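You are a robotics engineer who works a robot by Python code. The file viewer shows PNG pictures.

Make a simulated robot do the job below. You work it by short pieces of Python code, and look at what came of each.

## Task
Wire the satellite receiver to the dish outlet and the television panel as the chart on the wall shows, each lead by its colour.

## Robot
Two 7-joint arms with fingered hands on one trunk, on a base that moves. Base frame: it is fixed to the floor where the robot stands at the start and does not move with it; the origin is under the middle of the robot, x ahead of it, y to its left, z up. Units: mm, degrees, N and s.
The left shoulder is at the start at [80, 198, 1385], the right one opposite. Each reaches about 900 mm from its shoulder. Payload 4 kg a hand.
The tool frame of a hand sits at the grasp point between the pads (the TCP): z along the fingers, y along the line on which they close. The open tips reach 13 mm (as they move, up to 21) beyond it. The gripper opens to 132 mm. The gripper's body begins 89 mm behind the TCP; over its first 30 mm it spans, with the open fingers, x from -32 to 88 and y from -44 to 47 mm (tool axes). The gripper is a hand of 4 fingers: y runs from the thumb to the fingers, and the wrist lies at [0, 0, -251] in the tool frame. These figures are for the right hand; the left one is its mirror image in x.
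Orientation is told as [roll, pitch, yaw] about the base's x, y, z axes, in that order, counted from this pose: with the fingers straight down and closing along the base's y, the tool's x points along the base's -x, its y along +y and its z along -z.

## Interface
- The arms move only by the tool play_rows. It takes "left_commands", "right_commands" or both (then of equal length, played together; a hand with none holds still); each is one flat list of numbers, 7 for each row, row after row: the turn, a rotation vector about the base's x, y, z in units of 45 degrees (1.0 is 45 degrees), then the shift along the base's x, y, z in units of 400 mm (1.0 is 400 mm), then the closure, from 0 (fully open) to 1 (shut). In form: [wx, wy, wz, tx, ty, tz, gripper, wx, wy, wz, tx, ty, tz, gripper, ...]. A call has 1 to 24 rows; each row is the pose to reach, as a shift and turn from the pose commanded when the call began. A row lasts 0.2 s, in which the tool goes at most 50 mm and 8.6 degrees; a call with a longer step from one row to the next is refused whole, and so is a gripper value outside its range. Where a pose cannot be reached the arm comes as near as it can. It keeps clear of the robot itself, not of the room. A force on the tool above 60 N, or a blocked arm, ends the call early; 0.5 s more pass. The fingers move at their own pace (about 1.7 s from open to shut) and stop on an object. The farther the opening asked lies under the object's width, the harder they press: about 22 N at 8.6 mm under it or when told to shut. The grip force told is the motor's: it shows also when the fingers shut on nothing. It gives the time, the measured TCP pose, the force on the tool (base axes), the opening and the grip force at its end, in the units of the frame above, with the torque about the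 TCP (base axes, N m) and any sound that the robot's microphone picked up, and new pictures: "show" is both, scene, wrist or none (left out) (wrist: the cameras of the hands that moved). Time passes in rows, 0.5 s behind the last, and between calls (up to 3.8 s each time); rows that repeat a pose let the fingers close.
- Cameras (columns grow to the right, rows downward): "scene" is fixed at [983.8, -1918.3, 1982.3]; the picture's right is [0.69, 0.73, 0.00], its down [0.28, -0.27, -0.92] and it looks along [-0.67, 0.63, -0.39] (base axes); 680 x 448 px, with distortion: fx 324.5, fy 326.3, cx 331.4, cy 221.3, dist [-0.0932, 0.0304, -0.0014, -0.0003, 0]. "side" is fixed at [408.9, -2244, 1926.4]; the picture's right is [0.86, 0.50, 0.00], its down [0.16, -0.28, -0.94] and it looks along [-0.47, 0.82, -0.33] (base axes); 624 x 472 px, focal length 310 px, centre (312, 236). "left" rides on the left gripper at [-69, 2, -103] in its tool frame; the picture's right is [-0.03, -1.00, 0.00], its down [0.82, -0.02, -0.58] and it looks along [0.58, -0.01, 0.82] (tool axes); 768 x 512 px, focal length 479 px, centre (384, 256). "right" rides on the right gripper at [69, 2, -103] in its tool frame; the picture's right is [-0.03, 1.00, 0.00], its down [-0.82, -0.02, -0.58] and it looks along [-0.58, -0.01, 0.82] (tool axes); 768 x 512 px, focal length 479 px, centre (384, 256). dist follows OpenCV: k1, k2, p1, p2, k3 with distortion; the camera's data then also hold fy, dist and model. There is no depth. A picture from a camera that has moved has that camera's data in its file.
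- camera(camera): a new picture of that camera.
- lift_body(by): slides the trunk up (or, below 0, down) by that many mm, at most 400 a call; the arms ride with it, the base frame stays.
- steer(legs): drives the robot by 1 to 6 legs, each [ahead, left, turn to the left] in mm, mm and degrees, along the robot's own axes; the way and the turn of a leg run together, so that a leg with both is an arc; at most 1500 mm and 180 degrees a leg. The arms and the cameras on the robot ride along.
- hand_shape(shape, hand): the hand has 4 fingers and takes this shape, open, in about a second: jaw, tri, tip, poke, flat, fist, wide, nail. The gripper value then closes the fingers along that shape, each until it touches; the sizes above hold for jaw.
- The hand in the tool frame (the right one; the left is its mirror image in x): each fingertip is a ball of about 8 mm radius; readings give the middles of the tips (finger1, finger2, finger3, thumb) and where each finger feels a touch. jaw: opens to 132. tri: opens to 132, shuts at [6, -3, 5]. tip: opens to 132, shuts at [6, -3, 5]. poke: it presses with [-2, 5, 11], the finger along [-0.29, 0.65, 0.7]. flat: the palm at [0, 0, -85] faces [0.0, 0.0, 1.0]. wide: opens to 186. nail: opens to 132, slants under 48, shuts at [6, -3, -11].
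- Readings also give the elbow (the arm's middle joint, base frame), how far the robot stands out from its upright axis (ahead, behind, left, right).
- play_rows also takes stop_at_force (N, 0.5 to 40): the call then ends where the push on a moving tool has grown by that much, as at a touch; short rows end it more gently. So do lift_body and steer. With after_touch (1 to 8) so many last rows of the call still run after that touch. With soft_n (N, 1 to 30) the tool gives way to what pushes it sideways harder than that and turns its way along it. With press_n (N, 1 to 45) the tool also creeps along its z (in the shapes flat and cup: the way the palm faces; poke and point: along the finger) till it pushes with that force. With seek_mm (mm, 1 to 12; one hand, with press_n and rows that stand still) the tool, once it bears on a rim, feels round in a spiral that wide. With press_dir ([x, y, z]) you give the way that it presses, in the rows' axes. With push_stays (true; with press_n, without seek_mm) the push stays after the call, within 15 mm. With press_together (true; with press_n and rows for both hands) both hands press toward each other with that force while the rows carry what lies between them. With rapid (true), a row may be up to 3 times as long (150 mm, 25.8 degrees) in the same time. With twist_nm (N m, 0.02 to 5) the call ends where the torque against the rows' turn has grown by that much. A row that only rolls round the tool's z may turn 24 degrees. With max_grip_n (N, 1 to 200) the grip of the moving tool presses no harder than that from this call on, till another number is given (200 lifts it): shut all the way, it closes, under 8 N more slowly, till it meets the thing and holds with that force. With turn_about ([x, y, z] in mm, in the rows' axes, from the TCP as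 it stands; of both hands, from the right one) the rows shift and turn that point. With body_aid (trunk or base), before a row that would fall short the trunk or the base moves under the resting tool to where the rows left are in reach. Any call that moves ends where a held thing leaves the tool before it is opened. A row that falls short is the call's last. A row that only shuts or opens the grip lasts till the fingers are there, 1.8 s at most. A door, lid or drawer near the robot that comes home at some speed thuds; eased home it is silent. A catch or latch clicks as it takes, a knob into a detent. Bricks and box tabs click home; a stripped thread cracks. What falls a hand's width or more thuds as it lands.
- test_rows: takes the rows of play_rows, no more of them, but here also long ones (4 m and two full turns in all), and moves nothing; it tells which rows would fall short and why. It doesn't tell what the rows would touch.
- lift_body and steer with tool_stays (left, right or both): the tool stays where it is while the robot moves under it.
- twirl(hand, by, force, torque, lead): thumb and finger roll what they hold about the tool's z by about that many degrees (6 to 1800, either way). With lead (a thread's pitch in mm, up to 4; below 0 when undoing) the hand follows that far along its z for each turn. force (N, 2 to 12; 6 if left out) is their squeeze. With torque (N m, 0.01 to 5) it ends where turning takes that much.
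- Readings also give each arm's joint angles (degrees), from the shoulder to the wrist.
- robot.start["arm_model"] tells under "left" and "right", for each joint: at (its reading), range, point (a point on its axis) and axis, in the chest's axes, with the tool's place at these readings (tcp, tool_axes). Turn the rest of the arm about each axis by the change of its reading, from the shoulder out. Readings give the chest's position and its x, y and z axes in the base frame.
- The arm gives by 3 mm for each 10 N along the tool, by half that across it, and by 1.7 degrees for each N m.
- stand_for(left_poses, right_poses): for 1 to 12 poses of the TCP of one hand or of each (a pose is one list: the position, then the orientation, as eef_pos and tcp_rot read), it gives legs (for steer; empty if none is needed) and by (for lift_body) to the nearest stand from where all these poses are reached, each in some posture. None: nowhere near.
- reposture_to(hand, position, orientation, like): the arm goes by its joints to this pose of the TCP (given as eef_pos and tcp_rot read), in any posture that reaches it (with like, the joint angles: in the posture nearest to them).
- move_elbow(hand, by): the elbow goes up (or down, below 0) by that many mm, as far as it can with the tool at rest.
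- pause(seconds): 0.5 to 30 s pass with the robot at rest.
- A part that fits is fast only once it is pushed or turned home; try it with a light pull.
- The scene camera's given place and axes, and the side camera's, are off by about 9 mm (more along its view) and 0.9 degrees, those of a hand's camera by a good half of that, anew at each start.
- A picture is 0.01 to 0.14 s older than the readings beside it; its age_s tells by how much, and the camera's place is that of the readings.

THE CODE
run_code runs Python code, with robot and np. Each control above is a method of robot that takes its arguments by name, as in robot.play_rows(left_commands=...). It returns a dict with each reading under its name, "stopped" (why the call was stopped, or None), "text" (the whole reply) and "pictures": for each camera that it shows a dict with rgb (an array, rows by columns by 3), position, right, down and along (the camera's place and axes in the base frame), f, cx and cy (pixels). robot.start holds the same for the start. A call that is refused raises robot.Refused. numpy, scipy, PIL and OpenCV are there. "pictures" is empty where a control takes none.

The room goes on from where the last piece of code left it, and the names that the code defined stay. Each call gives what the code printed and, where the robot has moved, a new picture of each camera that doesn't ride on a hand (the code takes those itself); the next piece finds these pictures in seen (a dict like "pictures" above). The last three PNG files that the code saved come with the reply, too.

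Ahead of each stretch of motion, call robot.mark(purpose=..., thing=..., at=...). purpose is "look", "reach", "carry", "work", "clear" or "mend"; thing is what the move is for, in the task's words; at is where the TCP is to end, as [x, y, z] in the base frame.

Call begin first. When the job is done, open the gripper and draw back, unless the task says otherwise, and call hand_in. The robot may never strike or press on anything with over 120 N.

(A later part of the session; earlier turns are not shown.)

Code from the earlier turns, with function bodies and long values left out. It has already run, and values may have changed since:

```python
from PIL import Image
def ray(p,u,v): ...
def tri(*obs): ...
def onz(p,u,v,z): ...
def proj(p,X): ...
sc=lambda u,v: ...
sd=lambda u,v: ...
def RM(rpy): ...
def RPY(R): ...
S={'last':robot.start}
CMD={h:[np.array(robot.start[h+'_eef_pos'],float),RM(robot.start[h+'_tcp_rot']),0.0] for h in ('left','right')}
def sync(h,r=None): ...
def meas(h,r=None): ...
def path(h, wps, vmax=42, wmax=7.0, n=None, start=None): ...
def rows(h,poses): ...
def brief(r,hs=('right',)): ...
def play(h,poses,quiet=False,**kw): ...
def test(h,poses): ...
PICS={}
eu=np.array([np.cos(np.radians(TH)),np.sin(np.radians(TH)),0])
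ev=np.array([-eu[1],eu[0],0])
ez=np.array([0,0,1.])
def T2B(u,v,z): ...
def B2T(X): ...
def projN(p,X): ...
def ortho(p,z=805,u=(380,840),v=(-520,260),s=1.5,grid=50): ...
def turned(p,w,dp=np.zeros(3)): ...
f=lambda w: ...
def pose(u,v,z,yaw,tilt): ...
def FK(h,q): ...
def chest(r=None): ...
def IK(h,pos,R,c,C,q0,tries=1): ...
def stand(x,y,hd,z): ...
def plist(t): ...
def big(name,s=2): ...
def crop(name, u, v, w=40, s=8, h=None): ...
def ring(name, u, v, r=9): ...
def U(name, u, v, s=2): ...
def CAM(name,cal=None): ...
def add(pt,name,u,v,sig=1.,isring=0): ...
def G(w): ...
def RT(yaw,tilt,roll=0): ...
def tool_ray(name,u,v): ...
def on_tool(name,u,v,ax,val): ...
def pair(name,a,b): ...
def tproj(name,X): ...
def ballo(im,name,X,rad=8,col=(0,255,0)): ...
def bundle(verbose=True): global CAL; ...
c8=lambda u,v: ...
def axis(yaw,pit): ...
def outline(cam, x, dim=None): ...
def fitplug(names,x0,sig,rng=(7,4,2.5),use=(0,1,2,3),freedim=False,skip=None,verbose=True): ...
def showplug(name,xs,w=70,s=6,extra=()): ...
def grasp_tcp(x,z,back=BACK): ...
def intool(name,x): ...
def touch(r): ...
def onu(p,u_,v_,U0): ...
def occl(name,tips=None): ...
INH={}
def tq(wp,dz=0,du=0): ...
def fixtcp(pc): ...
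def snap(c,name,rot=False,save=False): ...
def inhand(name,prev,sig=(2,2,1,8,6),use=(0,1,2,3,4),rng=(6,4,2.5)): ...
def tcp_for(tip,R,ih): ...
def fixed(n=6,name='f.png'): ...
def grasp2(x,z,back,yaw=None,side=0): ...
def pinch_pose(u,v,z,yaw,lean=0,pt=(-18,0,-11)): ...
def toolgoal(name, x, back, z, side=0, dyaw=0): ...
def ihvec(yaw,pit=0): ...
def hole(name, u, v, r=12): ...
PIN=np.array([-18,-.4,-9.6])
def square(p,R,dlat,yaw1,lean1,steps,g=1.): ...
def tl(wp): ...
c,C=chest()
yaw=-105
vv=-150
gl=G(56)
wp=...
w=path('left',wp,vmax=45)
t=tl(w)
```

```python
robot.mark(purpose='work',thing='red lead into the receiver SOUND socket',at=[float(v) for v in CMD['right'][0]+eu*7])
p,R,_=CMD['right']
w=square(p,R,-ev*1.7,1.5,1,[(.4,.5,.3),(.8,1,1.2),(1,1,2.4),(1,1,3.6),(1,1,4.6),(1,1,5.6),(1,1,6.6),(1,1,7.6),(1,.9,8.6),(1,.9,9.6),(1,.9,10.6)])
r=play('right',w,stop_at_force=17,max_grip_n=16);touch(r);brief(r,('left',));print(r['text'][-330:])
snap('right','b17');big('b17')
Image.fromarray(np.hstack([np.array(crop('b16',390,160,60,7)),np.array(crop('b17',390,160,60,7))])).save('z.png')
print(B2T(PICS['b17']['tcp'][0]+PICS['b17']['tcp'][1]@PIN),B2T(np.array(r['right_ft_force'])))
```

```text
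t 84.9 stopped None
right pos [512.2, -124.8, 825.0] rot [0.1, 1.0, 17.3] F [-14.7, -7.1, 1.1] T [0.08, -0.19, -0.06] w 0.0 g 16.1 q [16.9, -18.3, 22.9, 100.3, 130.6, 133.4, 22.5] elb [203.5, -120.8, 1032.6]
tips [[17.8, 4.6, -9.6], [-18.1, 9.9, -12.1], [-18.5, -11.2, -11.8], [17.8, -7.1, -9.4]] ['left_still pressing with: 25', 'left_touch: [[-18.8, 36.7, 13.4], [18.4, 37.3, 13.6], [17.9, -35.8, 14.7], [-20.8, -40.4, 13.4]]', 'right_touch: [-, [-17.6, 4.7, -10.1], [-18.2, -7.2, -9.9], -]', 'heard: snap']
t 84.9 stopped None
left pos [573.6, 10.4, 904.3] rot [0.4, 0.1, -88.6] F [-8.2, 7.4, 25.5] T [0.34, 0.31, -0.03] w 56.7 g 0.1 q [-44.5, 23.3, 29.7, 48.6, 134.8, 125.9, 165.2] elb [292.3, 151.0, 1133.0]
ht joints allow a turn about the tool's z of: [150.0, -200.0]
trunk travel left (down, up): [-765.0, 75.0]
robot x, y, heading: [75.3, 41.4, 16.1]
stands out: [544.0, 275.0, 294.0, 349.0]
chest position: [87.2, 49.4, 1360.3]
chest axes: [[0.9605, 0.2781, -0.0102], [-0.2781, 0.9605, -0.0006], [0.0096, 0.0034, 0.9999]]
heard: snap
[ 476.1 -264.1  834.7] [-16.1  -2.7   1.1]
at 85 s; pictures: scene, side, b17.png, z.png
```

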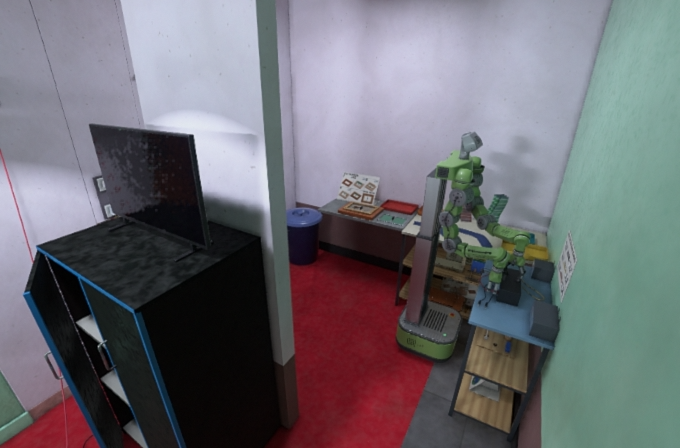

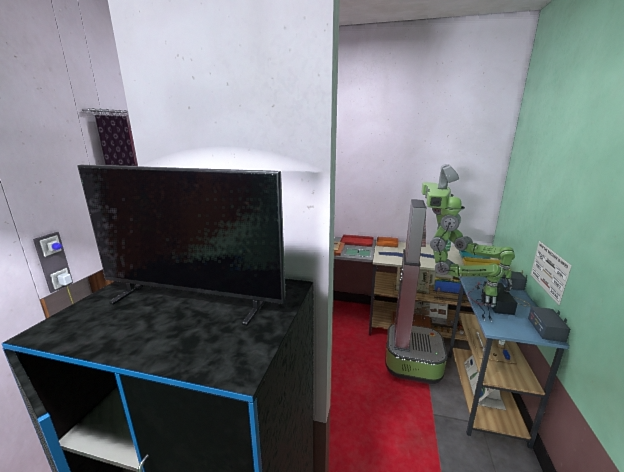

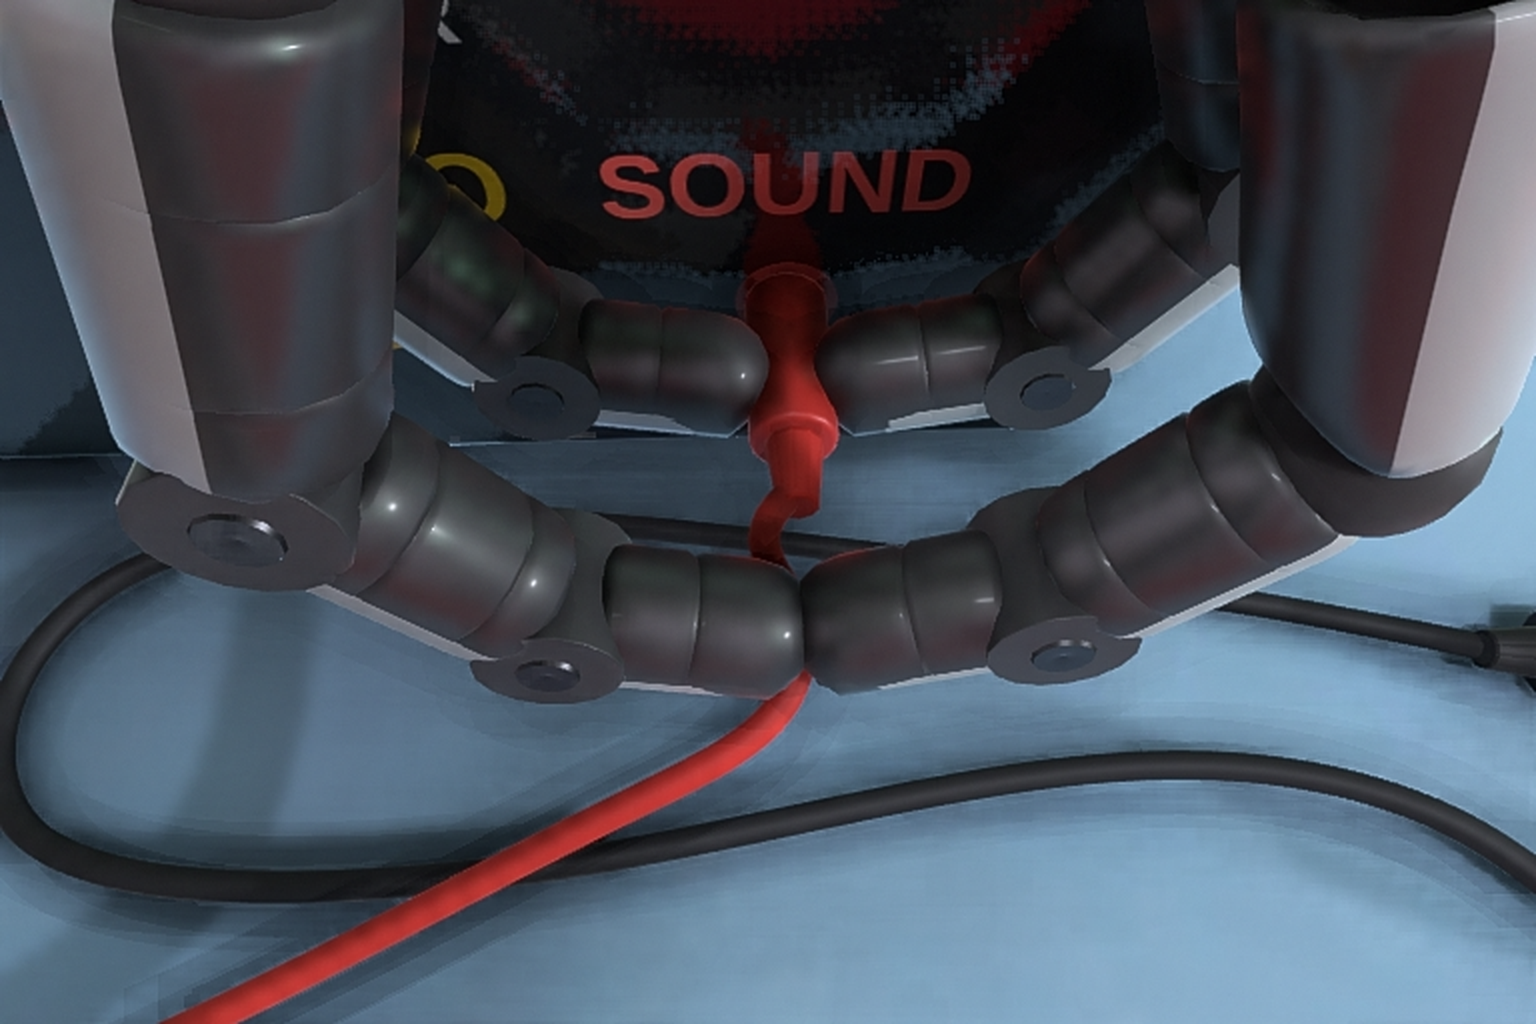

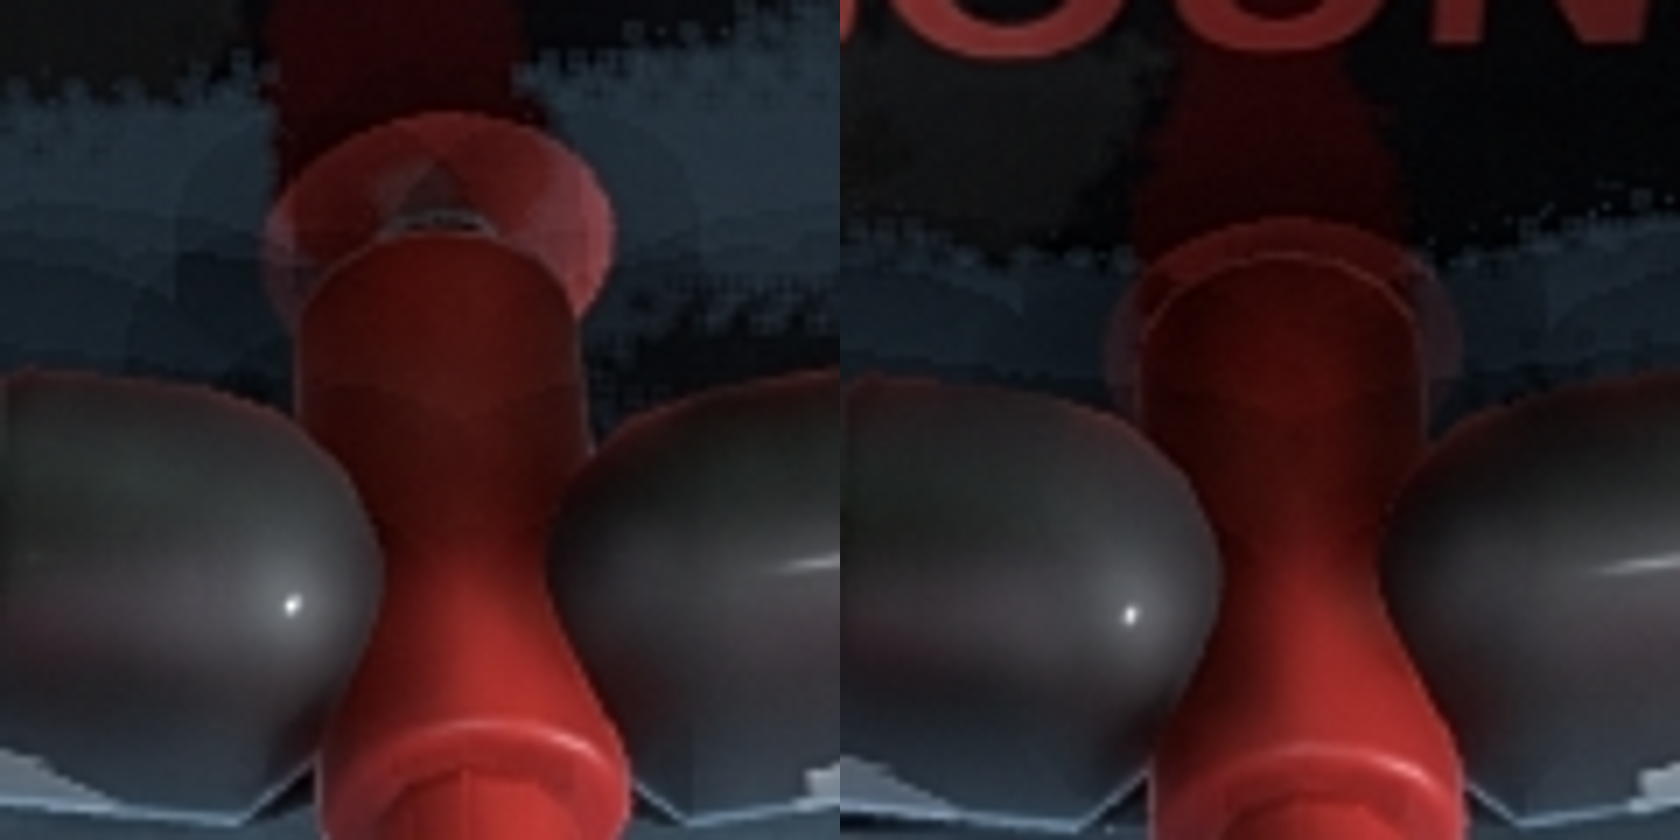

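```python
p,R,_=CMD['right'];a=axis(2.3,0)
r=play('right',[(p-a*s-ev*.3,R,1.) for s in (1.5,3,3.6,4.1,4.5,4.9)]+[(p-a*4.9-ev*.3,R,1.)]*1);touch(r)
print(B2T(np.array(r['right_ft_force'])))
snap('right','b18')
Image.fromarray(np.hstack([np.array(crop('b17',390,160,60,7)),np.array(crop('b18',390,160,60,7))])).save('z.png')
```

```text
t 86.8 stopped None
right pos [511.8, -125.2, 825.1] rot [-0.1, 0.9, 17.8] F [-4.6, -2.4, 1.2] T [0.01, -0.06, -0.05] w 0.0 g 16.2 q [17.1, -18.8, 22.9, 100.9, 130.9, 133.1, 22.2] elb [201.5, -124.7, 1033.3]
tips [[17.8, 4.6, -9.6], [-18.1, 9.9, -12.1], [-18.5, -11.2, -11.8], [17.8, -7.1, -9.4]] ['left_still pressing with: 25', 'left_touch: [[-19.0, 36.5, 14.8], [18.0, 36.2, 15.2], [18.2, -36.9, 14.3], -]', 'right_touch: [-, [-18.2, 4.7, -9.2], [-17.8, -5.8, -10.7], -]']
[-5.1 -1.   1.2]
at 87 s; pictures: scene, side, z.png
```

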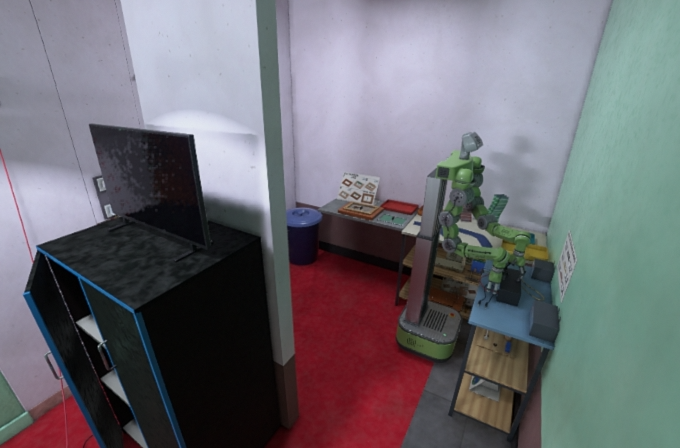

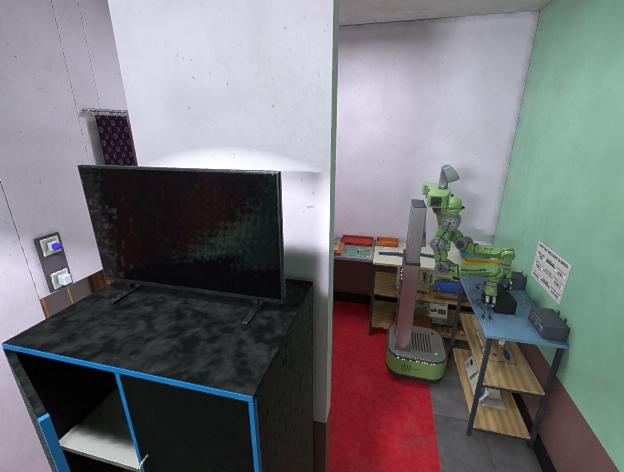

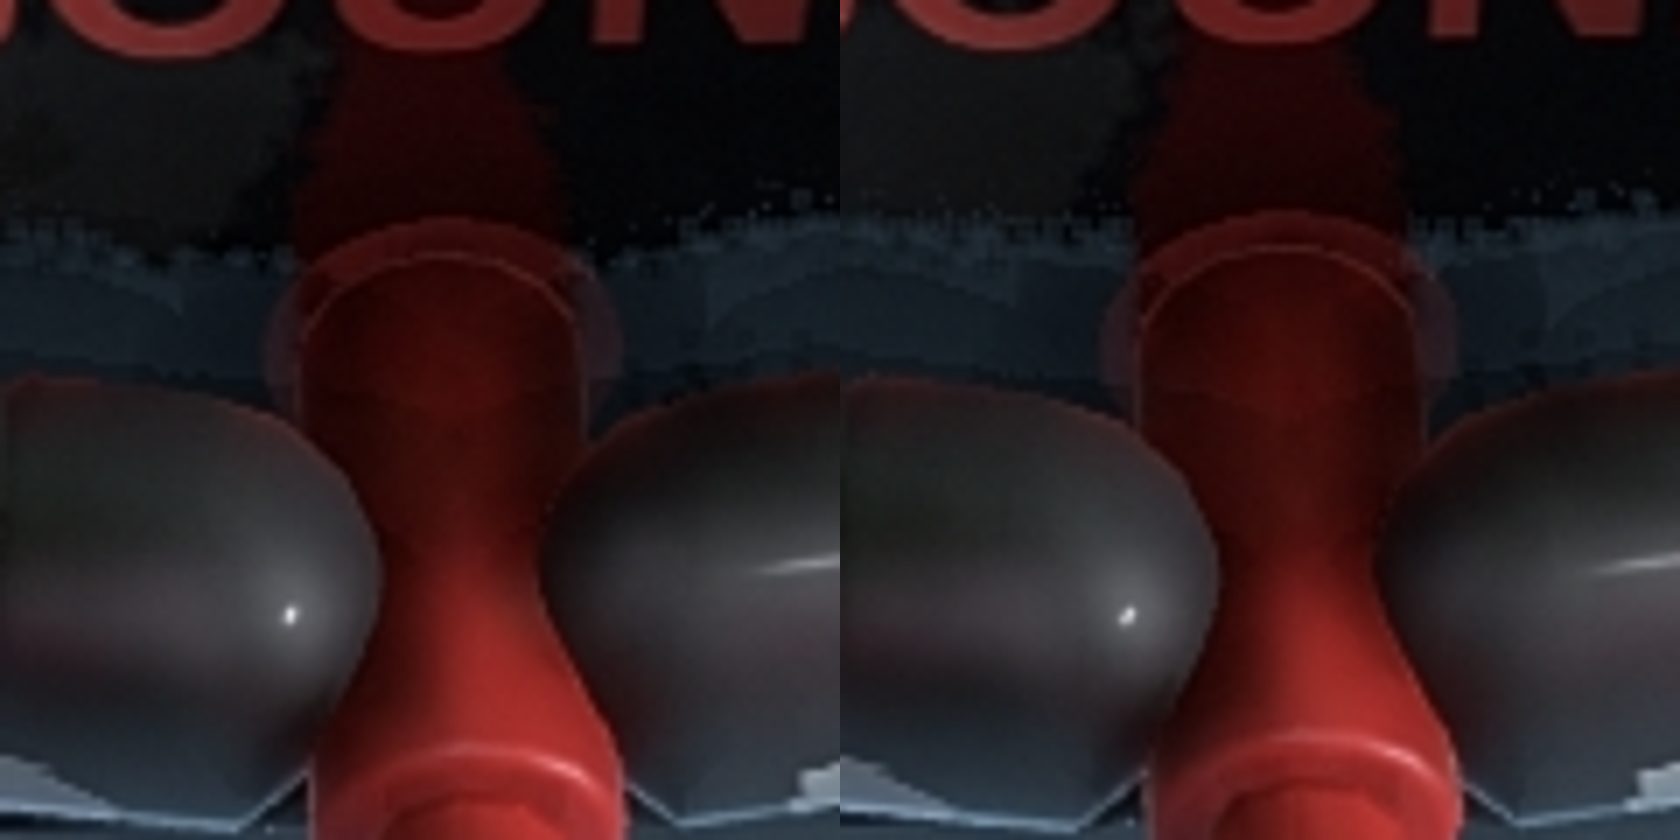

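```python
p,R,_=CMD['right']
r=play('right',[(p-a*s,R,1.) for s in (1.3,2.5,3.5,3.5,3.5)]);touch(r)
print(B2T(np.array(r['right_ft_force'])))
snap('right','b19')
Image.fromarray(np.hstack([np.array(crop('b18',390,160,60,7)),np.array(crop('b19',390,160,60,7))])).save('z.png')
```

```text
t 88.3 stopped None
right pos [511.2, -124.8, 825.8] rot [-0.1, 1.0, 17.9] F [4.1, 1.6, 0.7] T [-0.01, 0.0, -0.04] w 0.0 g 15.8 q [17.4, -19.1, 23.1, 101.2, 130.8, 133.3, 21.6] elb [198.1, -121.6, 1034.5]
tips [[17.8, 4.6, -9.6], [-18.1, 9.9, -12.1], [-18.5, -11.2, -11.8], [17.8, -7.1, -9.4]] ['left_mean force: [-7.49, 3.51, 25.64]', 'left_still pressing with: 25', 'left_touch: [[-19.2, 37.3, 14.5], [18.3, 37.0, 13.9], [17.8, -37.7, 13.2], -]', 'right_mean force: [2.5, 1.84, 0.65]', 'right_touch: [-, [-17.7, 4.7, -9.2], [-17.9, -5.5, -9.1], -]']
[4.4 0.4 0.7]
at 88 s; pictures: scene, side, z.png
```

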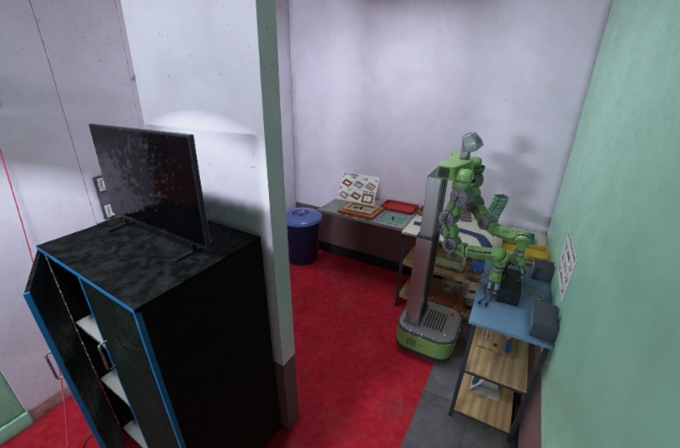

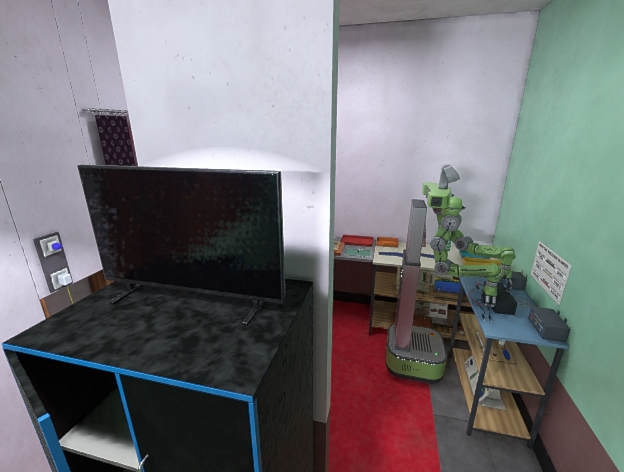

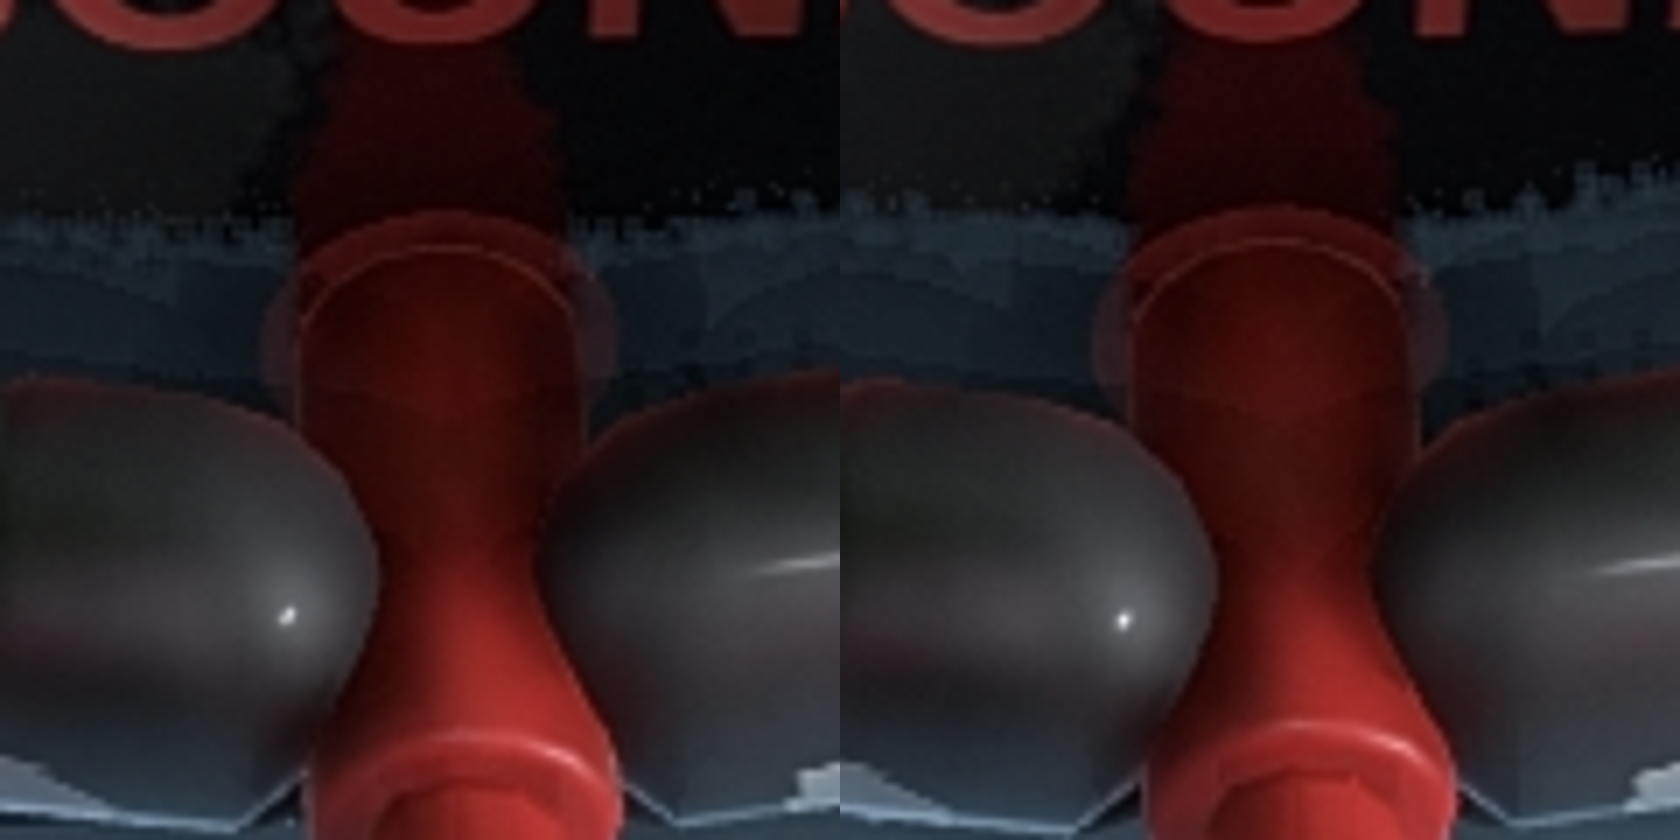

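```python
pl=snap('left','l5')
for n,uv in [('r2 tip',(545,453)),('r2 body',(557,435)),('cable',(640,328)),('cable',(765,203)),('y tip',(418,447))]: print(n,B2T(onz(pl,*uv,806)))
for uv in [(362,453),(630,420),(630,2),(123,2)]: print('rec top',B2T(onz(pl,*uv,887)))
Image.fromarray(pl['rgb'][330:512,400:768]).resize((1472,728),Image.BICUBIC).save('z.png')
A,B=fixed()
```

```text
r2 tip [499.1 117.7 806. ]
r2 body [489.9  97.4 806. ]
cable [440.    3.3 806. ]
cable [387.3 -68.4 806. ]
y tip [587.7  88.9 806. ]
rec top [592.3 -36.1 887. ]
rec top [479.7 -33.4 887. ]
rec top [ 487.8 -191.6  887. ]
rec top [ 598.7 -218.5  887. ]
at 88 s; pictures: z.png, f.png
```

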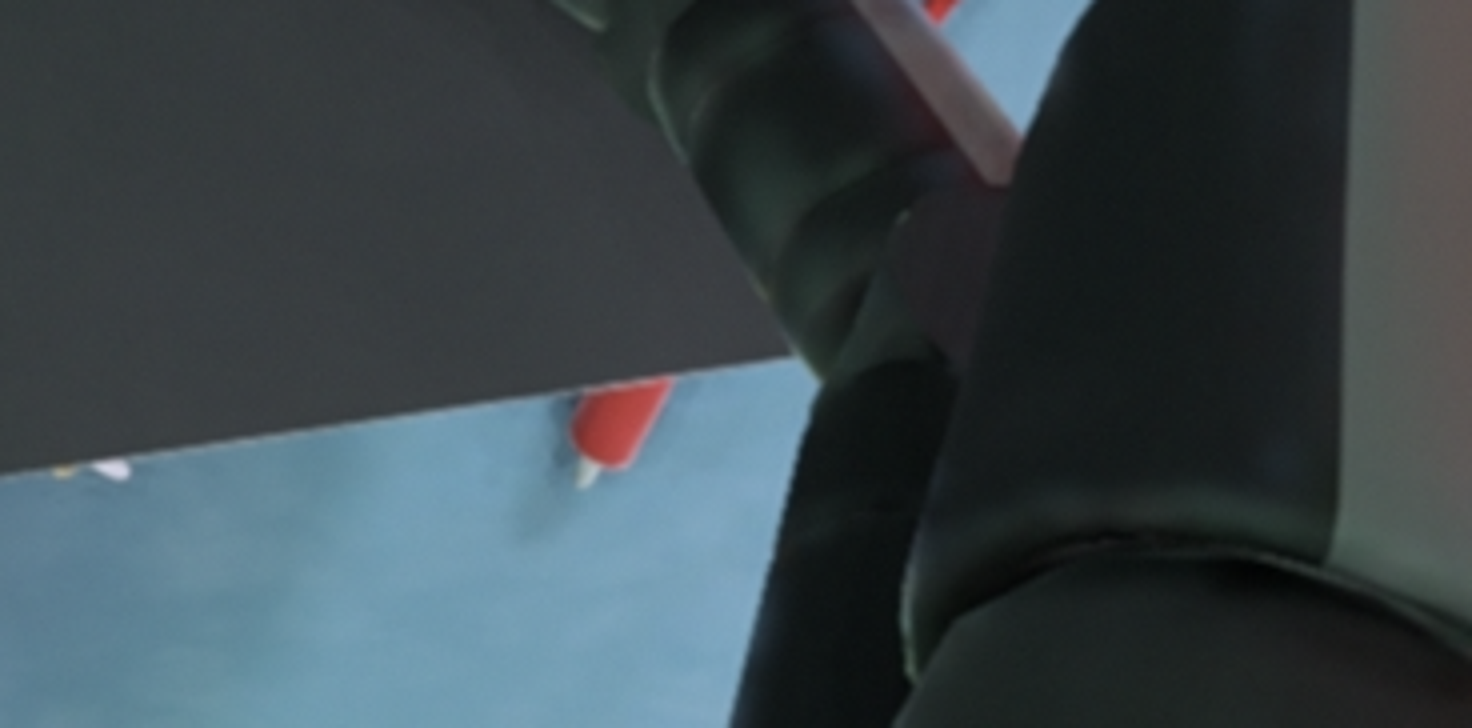

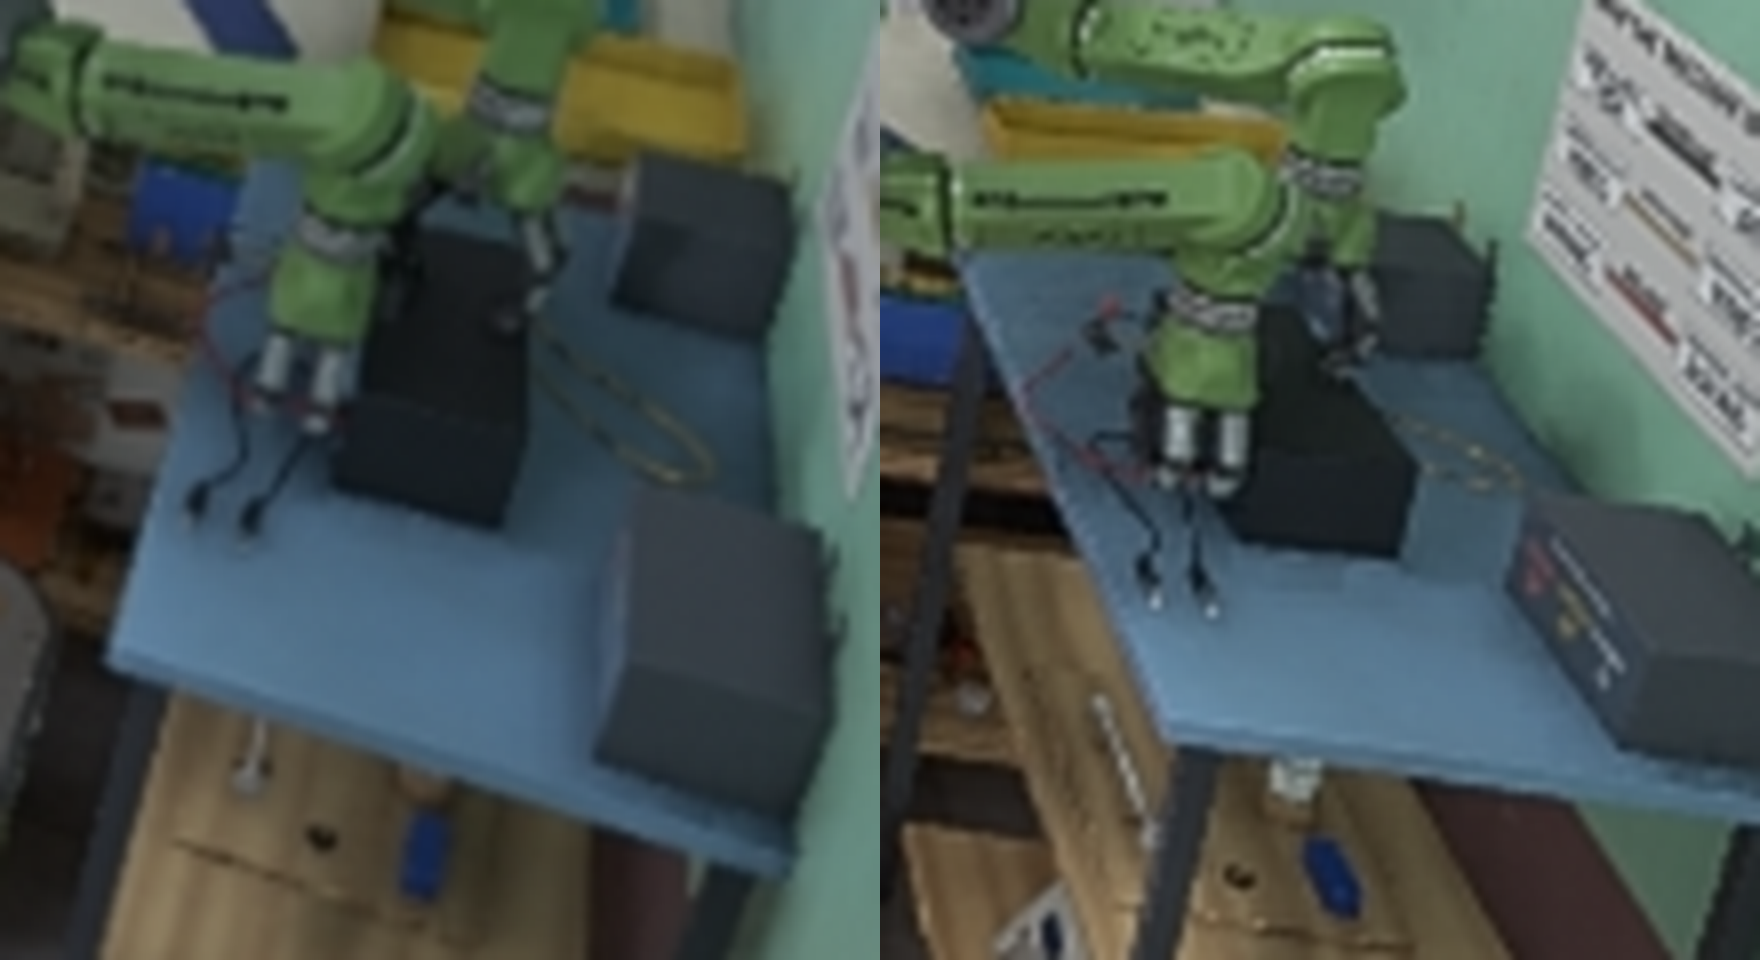

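```python
def pad(w,n,first=None,lead=0):
    w=[first]*lead+list(w);return w+[w[-1]]*(n-len(w))
def test2(wl,wr):
    r=robot.test_rows(left_commands=rows('left',wl),right_commands=rows('right',wr));t='\n'.join(l for l in r['text'].split('\n') if 'fingertips' not in l);print(t);return t
def play2(wl,wr,**kw):
    r=robot.play_rows(left_commands=rows('left',wl),right_commands=rows('right',wr),**kw);S['last']=r
    for h,w in(('left',wl),('right',wr)):
        CMD[h]=[np.array(w[-1][0],float),w[-1][1],w[-1][2]]
        if r['stopped']: sync(h,r)
    brief(r,('left','right'));return r
robot.mark(purpose='clear',thing='red lead',at=[float(v) for v in T2B(440,-262,880)])
p,R,_=CMD['right']
r=play('right',[(p+a*1.3,R,G(26))]);touch(r)
sync('right');sync('left');p,R,g=CMD['right'];pl_,Rl,gl=CMD['left']
tg,R2=pinch_pose(492,97,850,58)
wr=path('right',[(p-eu*8+ez*25,R,g),(T2B(438,-240,895),RT(3,0),G(30)),(T2B(440,-60,900),RT(25,0),G(30)),(tg+ez*25-ev*15,RT(52,0),G(30)),(tg,R2,G(30))],vmax=36)
LPARK=(T2B(520,390,975),RT(-50,0),gl)
wl=path('left',[(pl_+ez*28+ev*10,Rl,gl),(T2B(565,-20,945),RT(-100,0),gl),(T2B(575,200,955),RT(-75,0),gl),LPARK],vmax=45)
n=max(len(wl),len(wr));print(len(wl),len(wr))
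wl=pad(wl,n);wr=pad(wr,n)
t=test2(wl,wr)
if 'every row' in t:
    robot.mark(purpose='reach',thing='red lead',at=[float(v) for v in tg-ez*42])
    r=play2(wl,wr);touch(r)
    snap('right','c1');big('c1')
```

```text
t 89.7 stopped None
right pos [513.2, -125.8, 824.4] rot [-0.1, 1.0, 17.9] F [0.3, -0.7, 0.0] T [-0.01, 0.0, -0.01] w 25.9 g 0.1 q [17.2, -18.7, 22.9, 100.8, 130.9, 133.0, 22.0] elb [199.9, -122.6, 1033.8]
tips [[18.3, 22.1, -11.0], [-17.1, 21.6, -11.5], [-18.5, -21.5, -10.8], [17.5, -20.2, -11.2]] ['left_still pressing with: 25', 'left_touch: [[-19.1, 38.1, 14.8], [18.1, 38.0, 14.6], [17.7, -37.5, 13.7], -]']
15 14
every row is in reach
t 94.2 stopped None
left pos [388.2, 524.5, 963.2] rot [-0.4, -0.2, -33.5] F [-0.4, 0.5, 0.6] T [-0.07, -0.01, -0.01] w 56.4 g 0.1 q [27.7, -22.8, 72.9, 64.6, 117.3, 151.9, 129.4] elb [157.2, 314.1, 1126.1]
right pos [440.4, 215.2, 838.5] rot [0.3, 0.1, 74.0] F [0.5, 1.2, -0.3] T [-0.02, 0.03, 0.0] w 29.3 g 0.0 q [-40.4, 1.8, 17.3, 87.0, 130.2, 133.7, 22.9] elb [257.2, -43.9, 1042.1]
tips [[17.6, 23.1, -11.2], [-18.6, 22.5, -9.9], [-17.6, -22.3, -11.1], [17.6, -23.3, -10.8]] []
at 94 s; pictures: scene, side, c1.png
```

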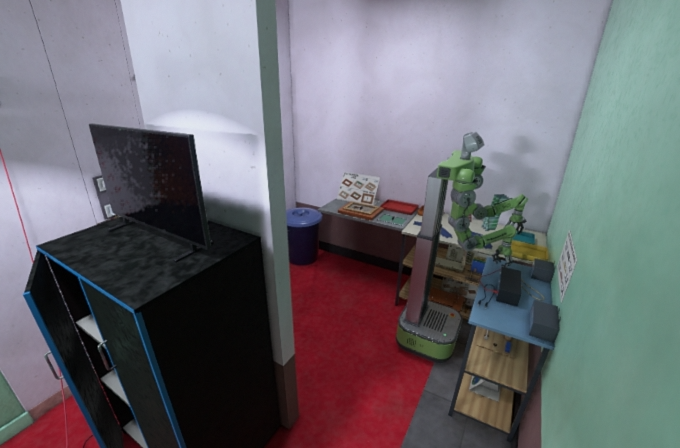

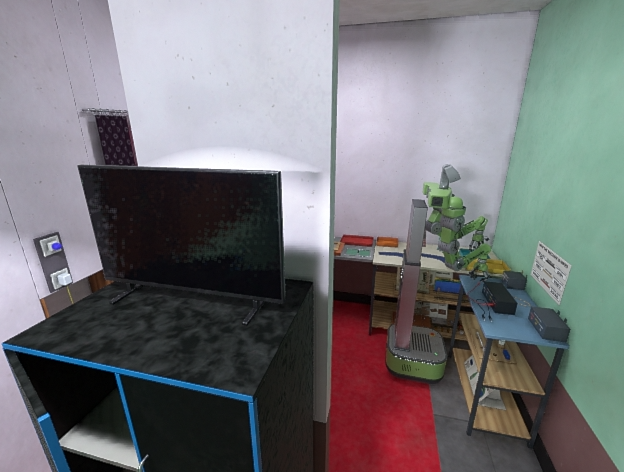

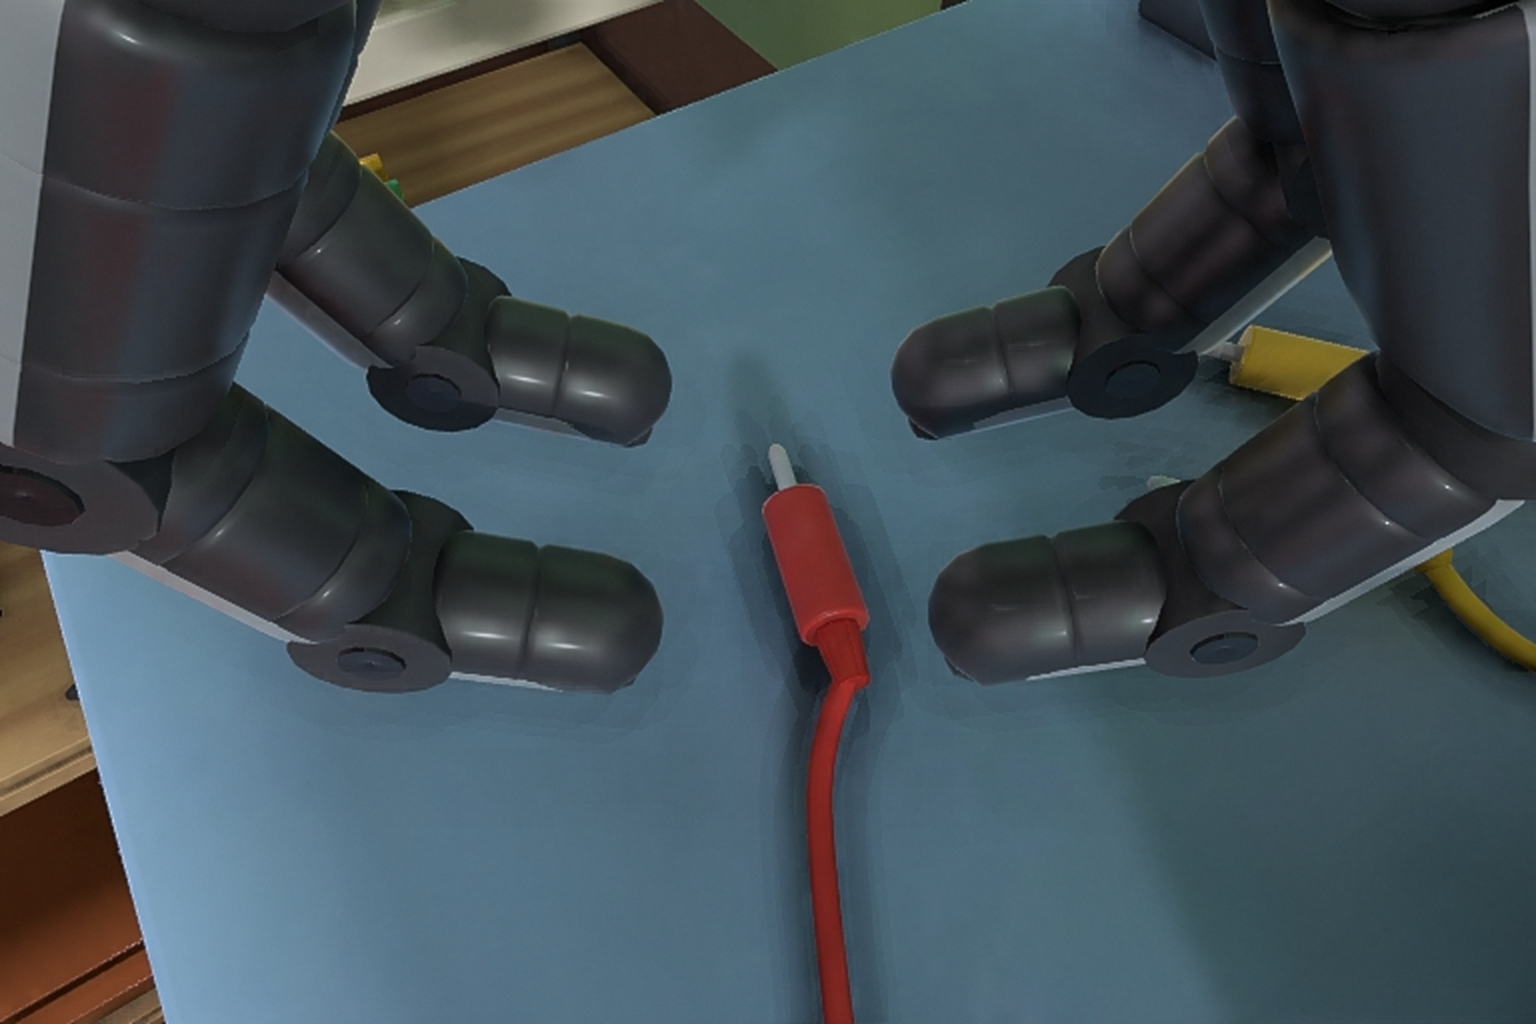

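```python
def usepic(name):
    CMD['right'][0],CMD['right'][1]=PICS[name]['tcp']
def locate(name,uvF,uvR,z=806.6):
    f0=B2T(onz(*U(name,*uvF),z));r0=B2T(onz(*U(name,*uvR),z));yw=np.degrees(np.arctan2(*(f0-r0)[1::-1]))
    return fitplug([name],[f0[0],f0[1],z,yw,0],[4,4,.15,8,.2],rng=(8,5,3,2.5),use=(0,1,2,3,4))
x=locate('c1',(793,503),(834,628));xc=x
Image.fromarray(showplug('c1',[x],w=70,s=6)).save('z.png')
def descend(name,x,back=18,dyaw=0,side=0,g=G(24),ztouch=797.):
    usepic(name);tg,R=toolgoal(name,x,back,ztouch+12,side,dyaw)
    robot.mark(purpose='reach',thing=S.get('thing','lead'),at=[float(v) for v in np.r_[tg[:2],ztouch]])
    w=path('right',[(tg,R,g)],vmax=14,wmax=5)
    play('right',w[:-1]+[(tg-ez*3,R,g)],quiet=True)
    r=play('right',[(np.r_[tg[:2],ztouch+dz],R,g) for dz in (5,2.5,1,0,-1,-2,-3,-4)],stop_at_force=2.5);touch(r);return r
S['thing']='red lead'
r=descend('c1',x,18,dyaw=-4)
snap('right','c2');big('c2')
x=fitplug(['c2'],np.r_[x[:2],PICS['c2']['tcp'][0][2]+9.3,x[3:]],[4,4,.15,8,.2],rng=(9,5,3,2.5),use=(0,1,2,3,4));F,a=intool('c2',x);print(F,np.round(a,3).tolist())
```

```text
plug [497.9 104.2 806.6  70.8   0.2] tip [502.5 117.4 806.7] rms 1.2 
t 97.7 stopped stopped in row 7 (right hand): the force on the tool changed by as much as was asked; the commanded pose now lies on the row's line, as far along as the tool got
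right pos [448.4, 204.9, 797.1] rot [0.0, 0.1, 83.2] F [-0.6, 0.4, 0.3] T [0.0, -0.01, 0.0] w 24.0 g 0.1 q [-38.8, 2.4, 13.0, 84.0, 137.1, 122.4, 19.4] elb [252.4, -52.2, 1039.9]
tips [[17.9, 19.1, -10.9], [-17.7, 20.3, -11.7], [-17.7, -20.0, -11.7], [18.1, -20.3, -10.0]] []
plug [497.9 104.3 806.5  70.6   0.1] tip [502.5 117.5 806.5] rms 0.84 
[-35.5   1.5  -9.2] [-0.998, 0.066, -0.004]
at 98 s; pictures: scene, side, z.png, c2.png
```

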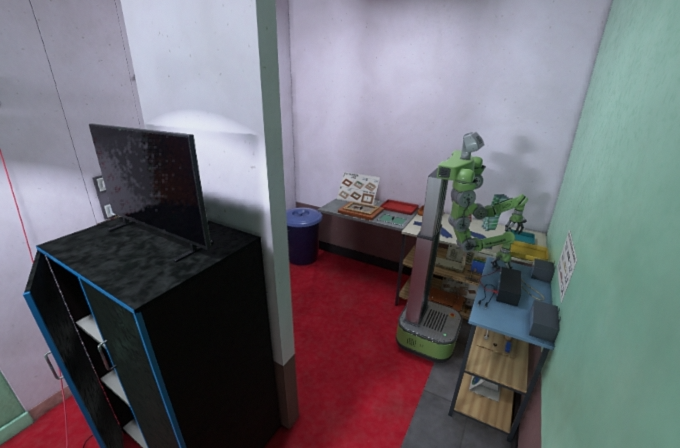

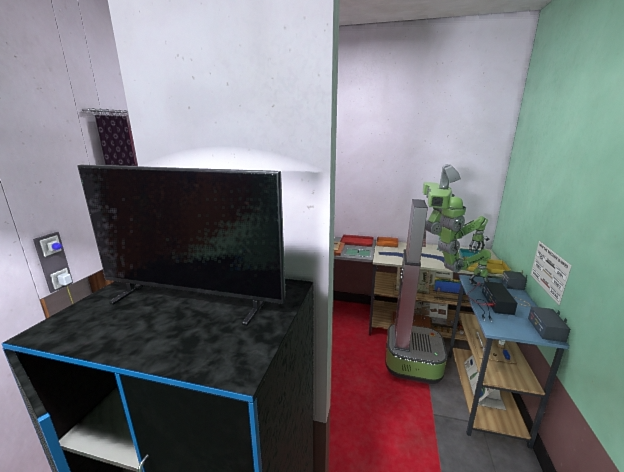

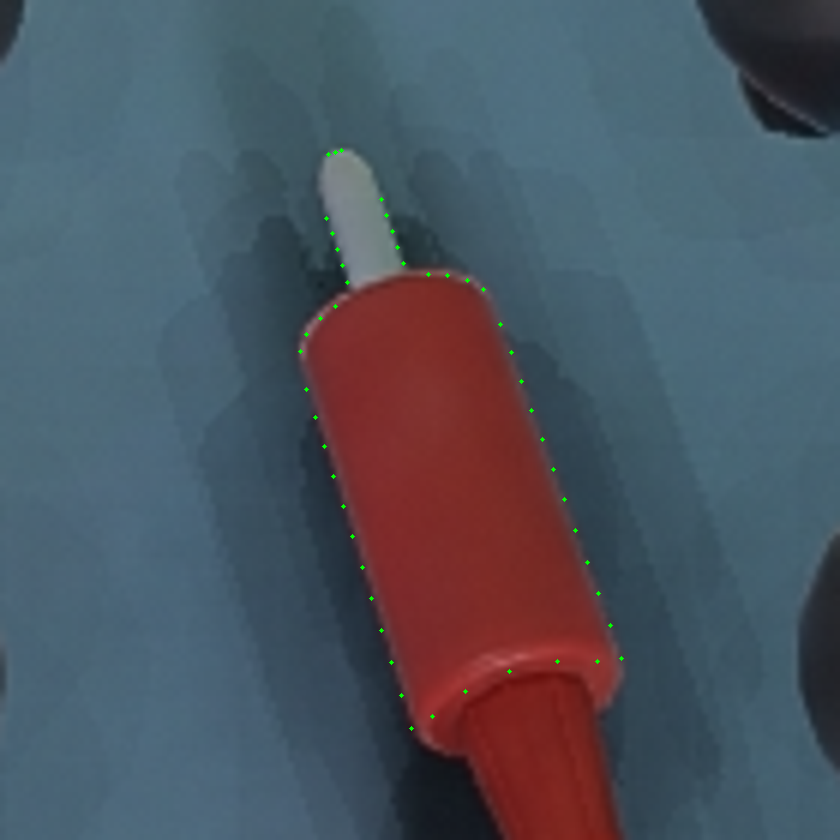

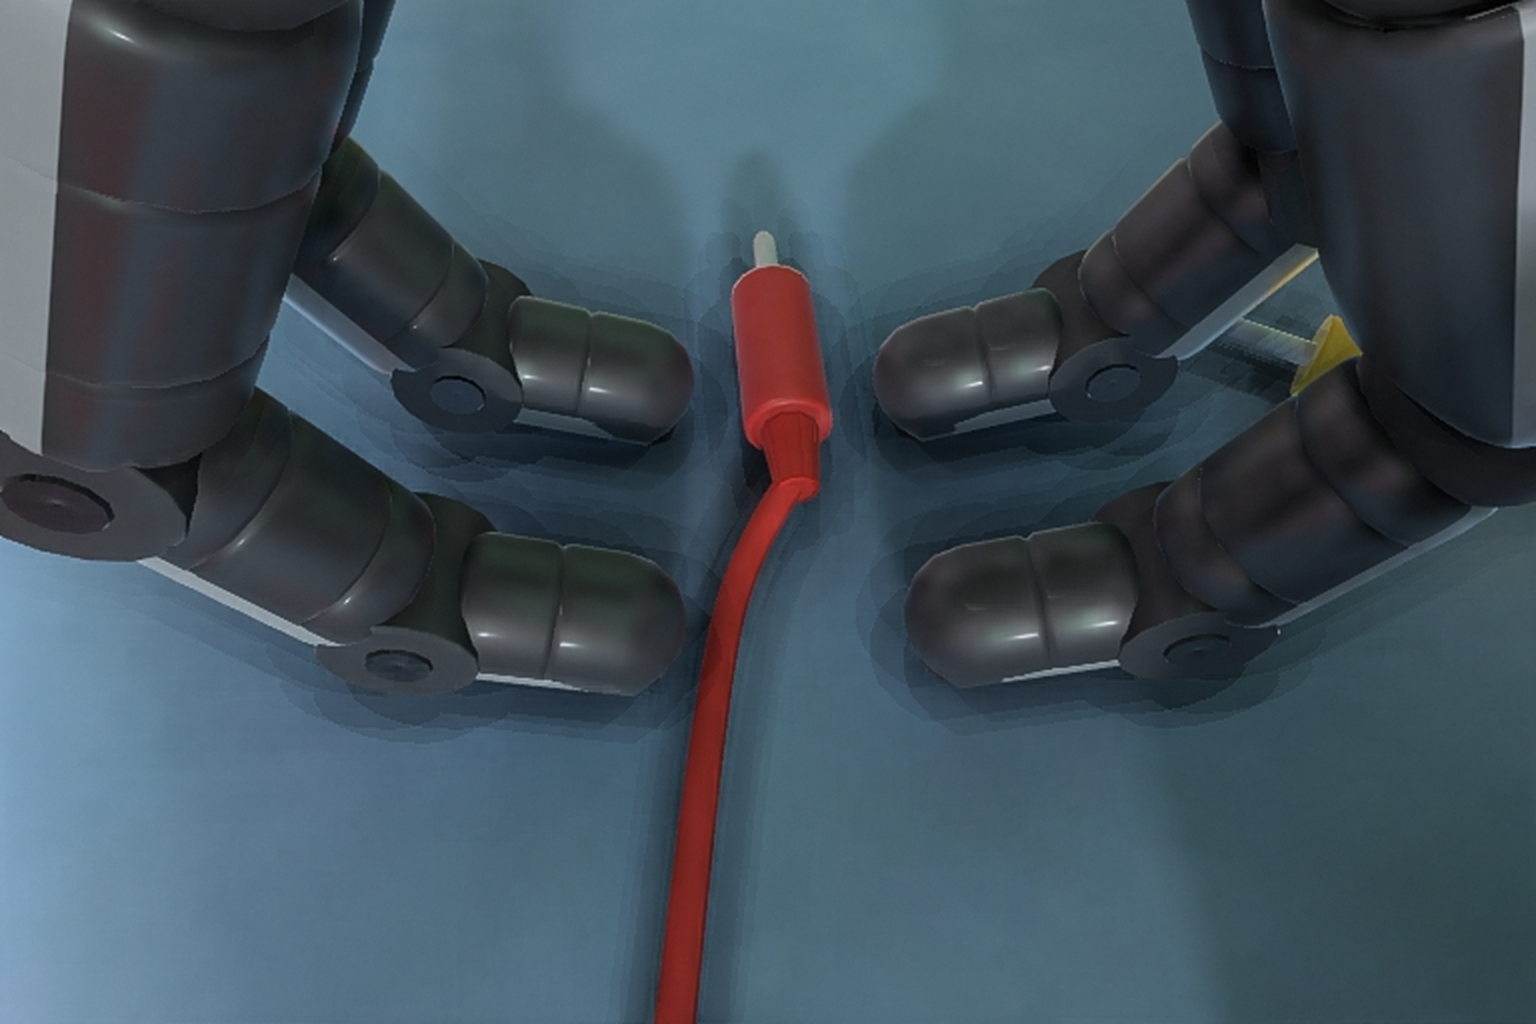

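```python
def closelift(name,prev,grip=10,lift=14):
    p,R,_=CMD['right']
    r=play('right',[(p,R,1.)]*6,press_n=2,max_grip_n=grip,quiet=True);touch(r);sync('right')
    p,R,_=CMD['right']
    r=play('right',[(p+ez*d,R,1.) for d in (2,7,lift)]);touch(r)
    snap('right',name);big(name)
closelift('c3',None)
ih=inhand('c3',(np.array([-35,4,-9.3]),ihvec(13,0)),sig=(2,2,.15,8,2),rng=(9,6,4,2.5))
Image.fromarray(showplug('c3',[INH['c3'][2]],w=70,s=6)).save('z.png')
```

```text
tips [[17.2, 6.4, -10.3], [-17.8, 10.5, -11.8], [-18.1, -10.8, -10.7], [17.8, -8.3, -10.0]] ['left_mean force: [0.11, 0.0, 0.15]', 'right_mean force: [-0.21, -0.13, 1.58]', 'right_touch: [-, [-19.0, 5.9, -9.5], [-16.5, -6.1, -10.5], -]']
t 101.5 stopped None
right pos [447.3, 204.0, 811.0] rot [0.0, 0.0, 83.3] F [-0.4, -0.2, -0.6] T [0.01, -0.02, -0.01] w 0.9 g 10.0 q [-38.9, 1.5, 14.8, 85.3, 135.0, 125.9, 17.2] elb [256.1, -49.9, 1038.8]
tips [[17.2, 6.4, -10.3], [-17.8, 10.5, -11.8], [-18.1, -10.8, -10.7], [18.0, -7.2, -9.6]] ['right_touch: [-, [-18.6, 6.6, -10.6], [-17.5, -6.4, -10.3], -]']
plug [496.5 103.3 819.8  79.1  -0.7] tip [499.2 117.  819.7] rms 1.31 
in hand F [-34.6   3.9  -9.3] yaw 12.1 pitch up -0.6 tip [-48.3   6.9  -9.1] at pinch [-18.    0.3  -9.4]
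at 102 s; pictures: scene, side, c3.png, z.png
```

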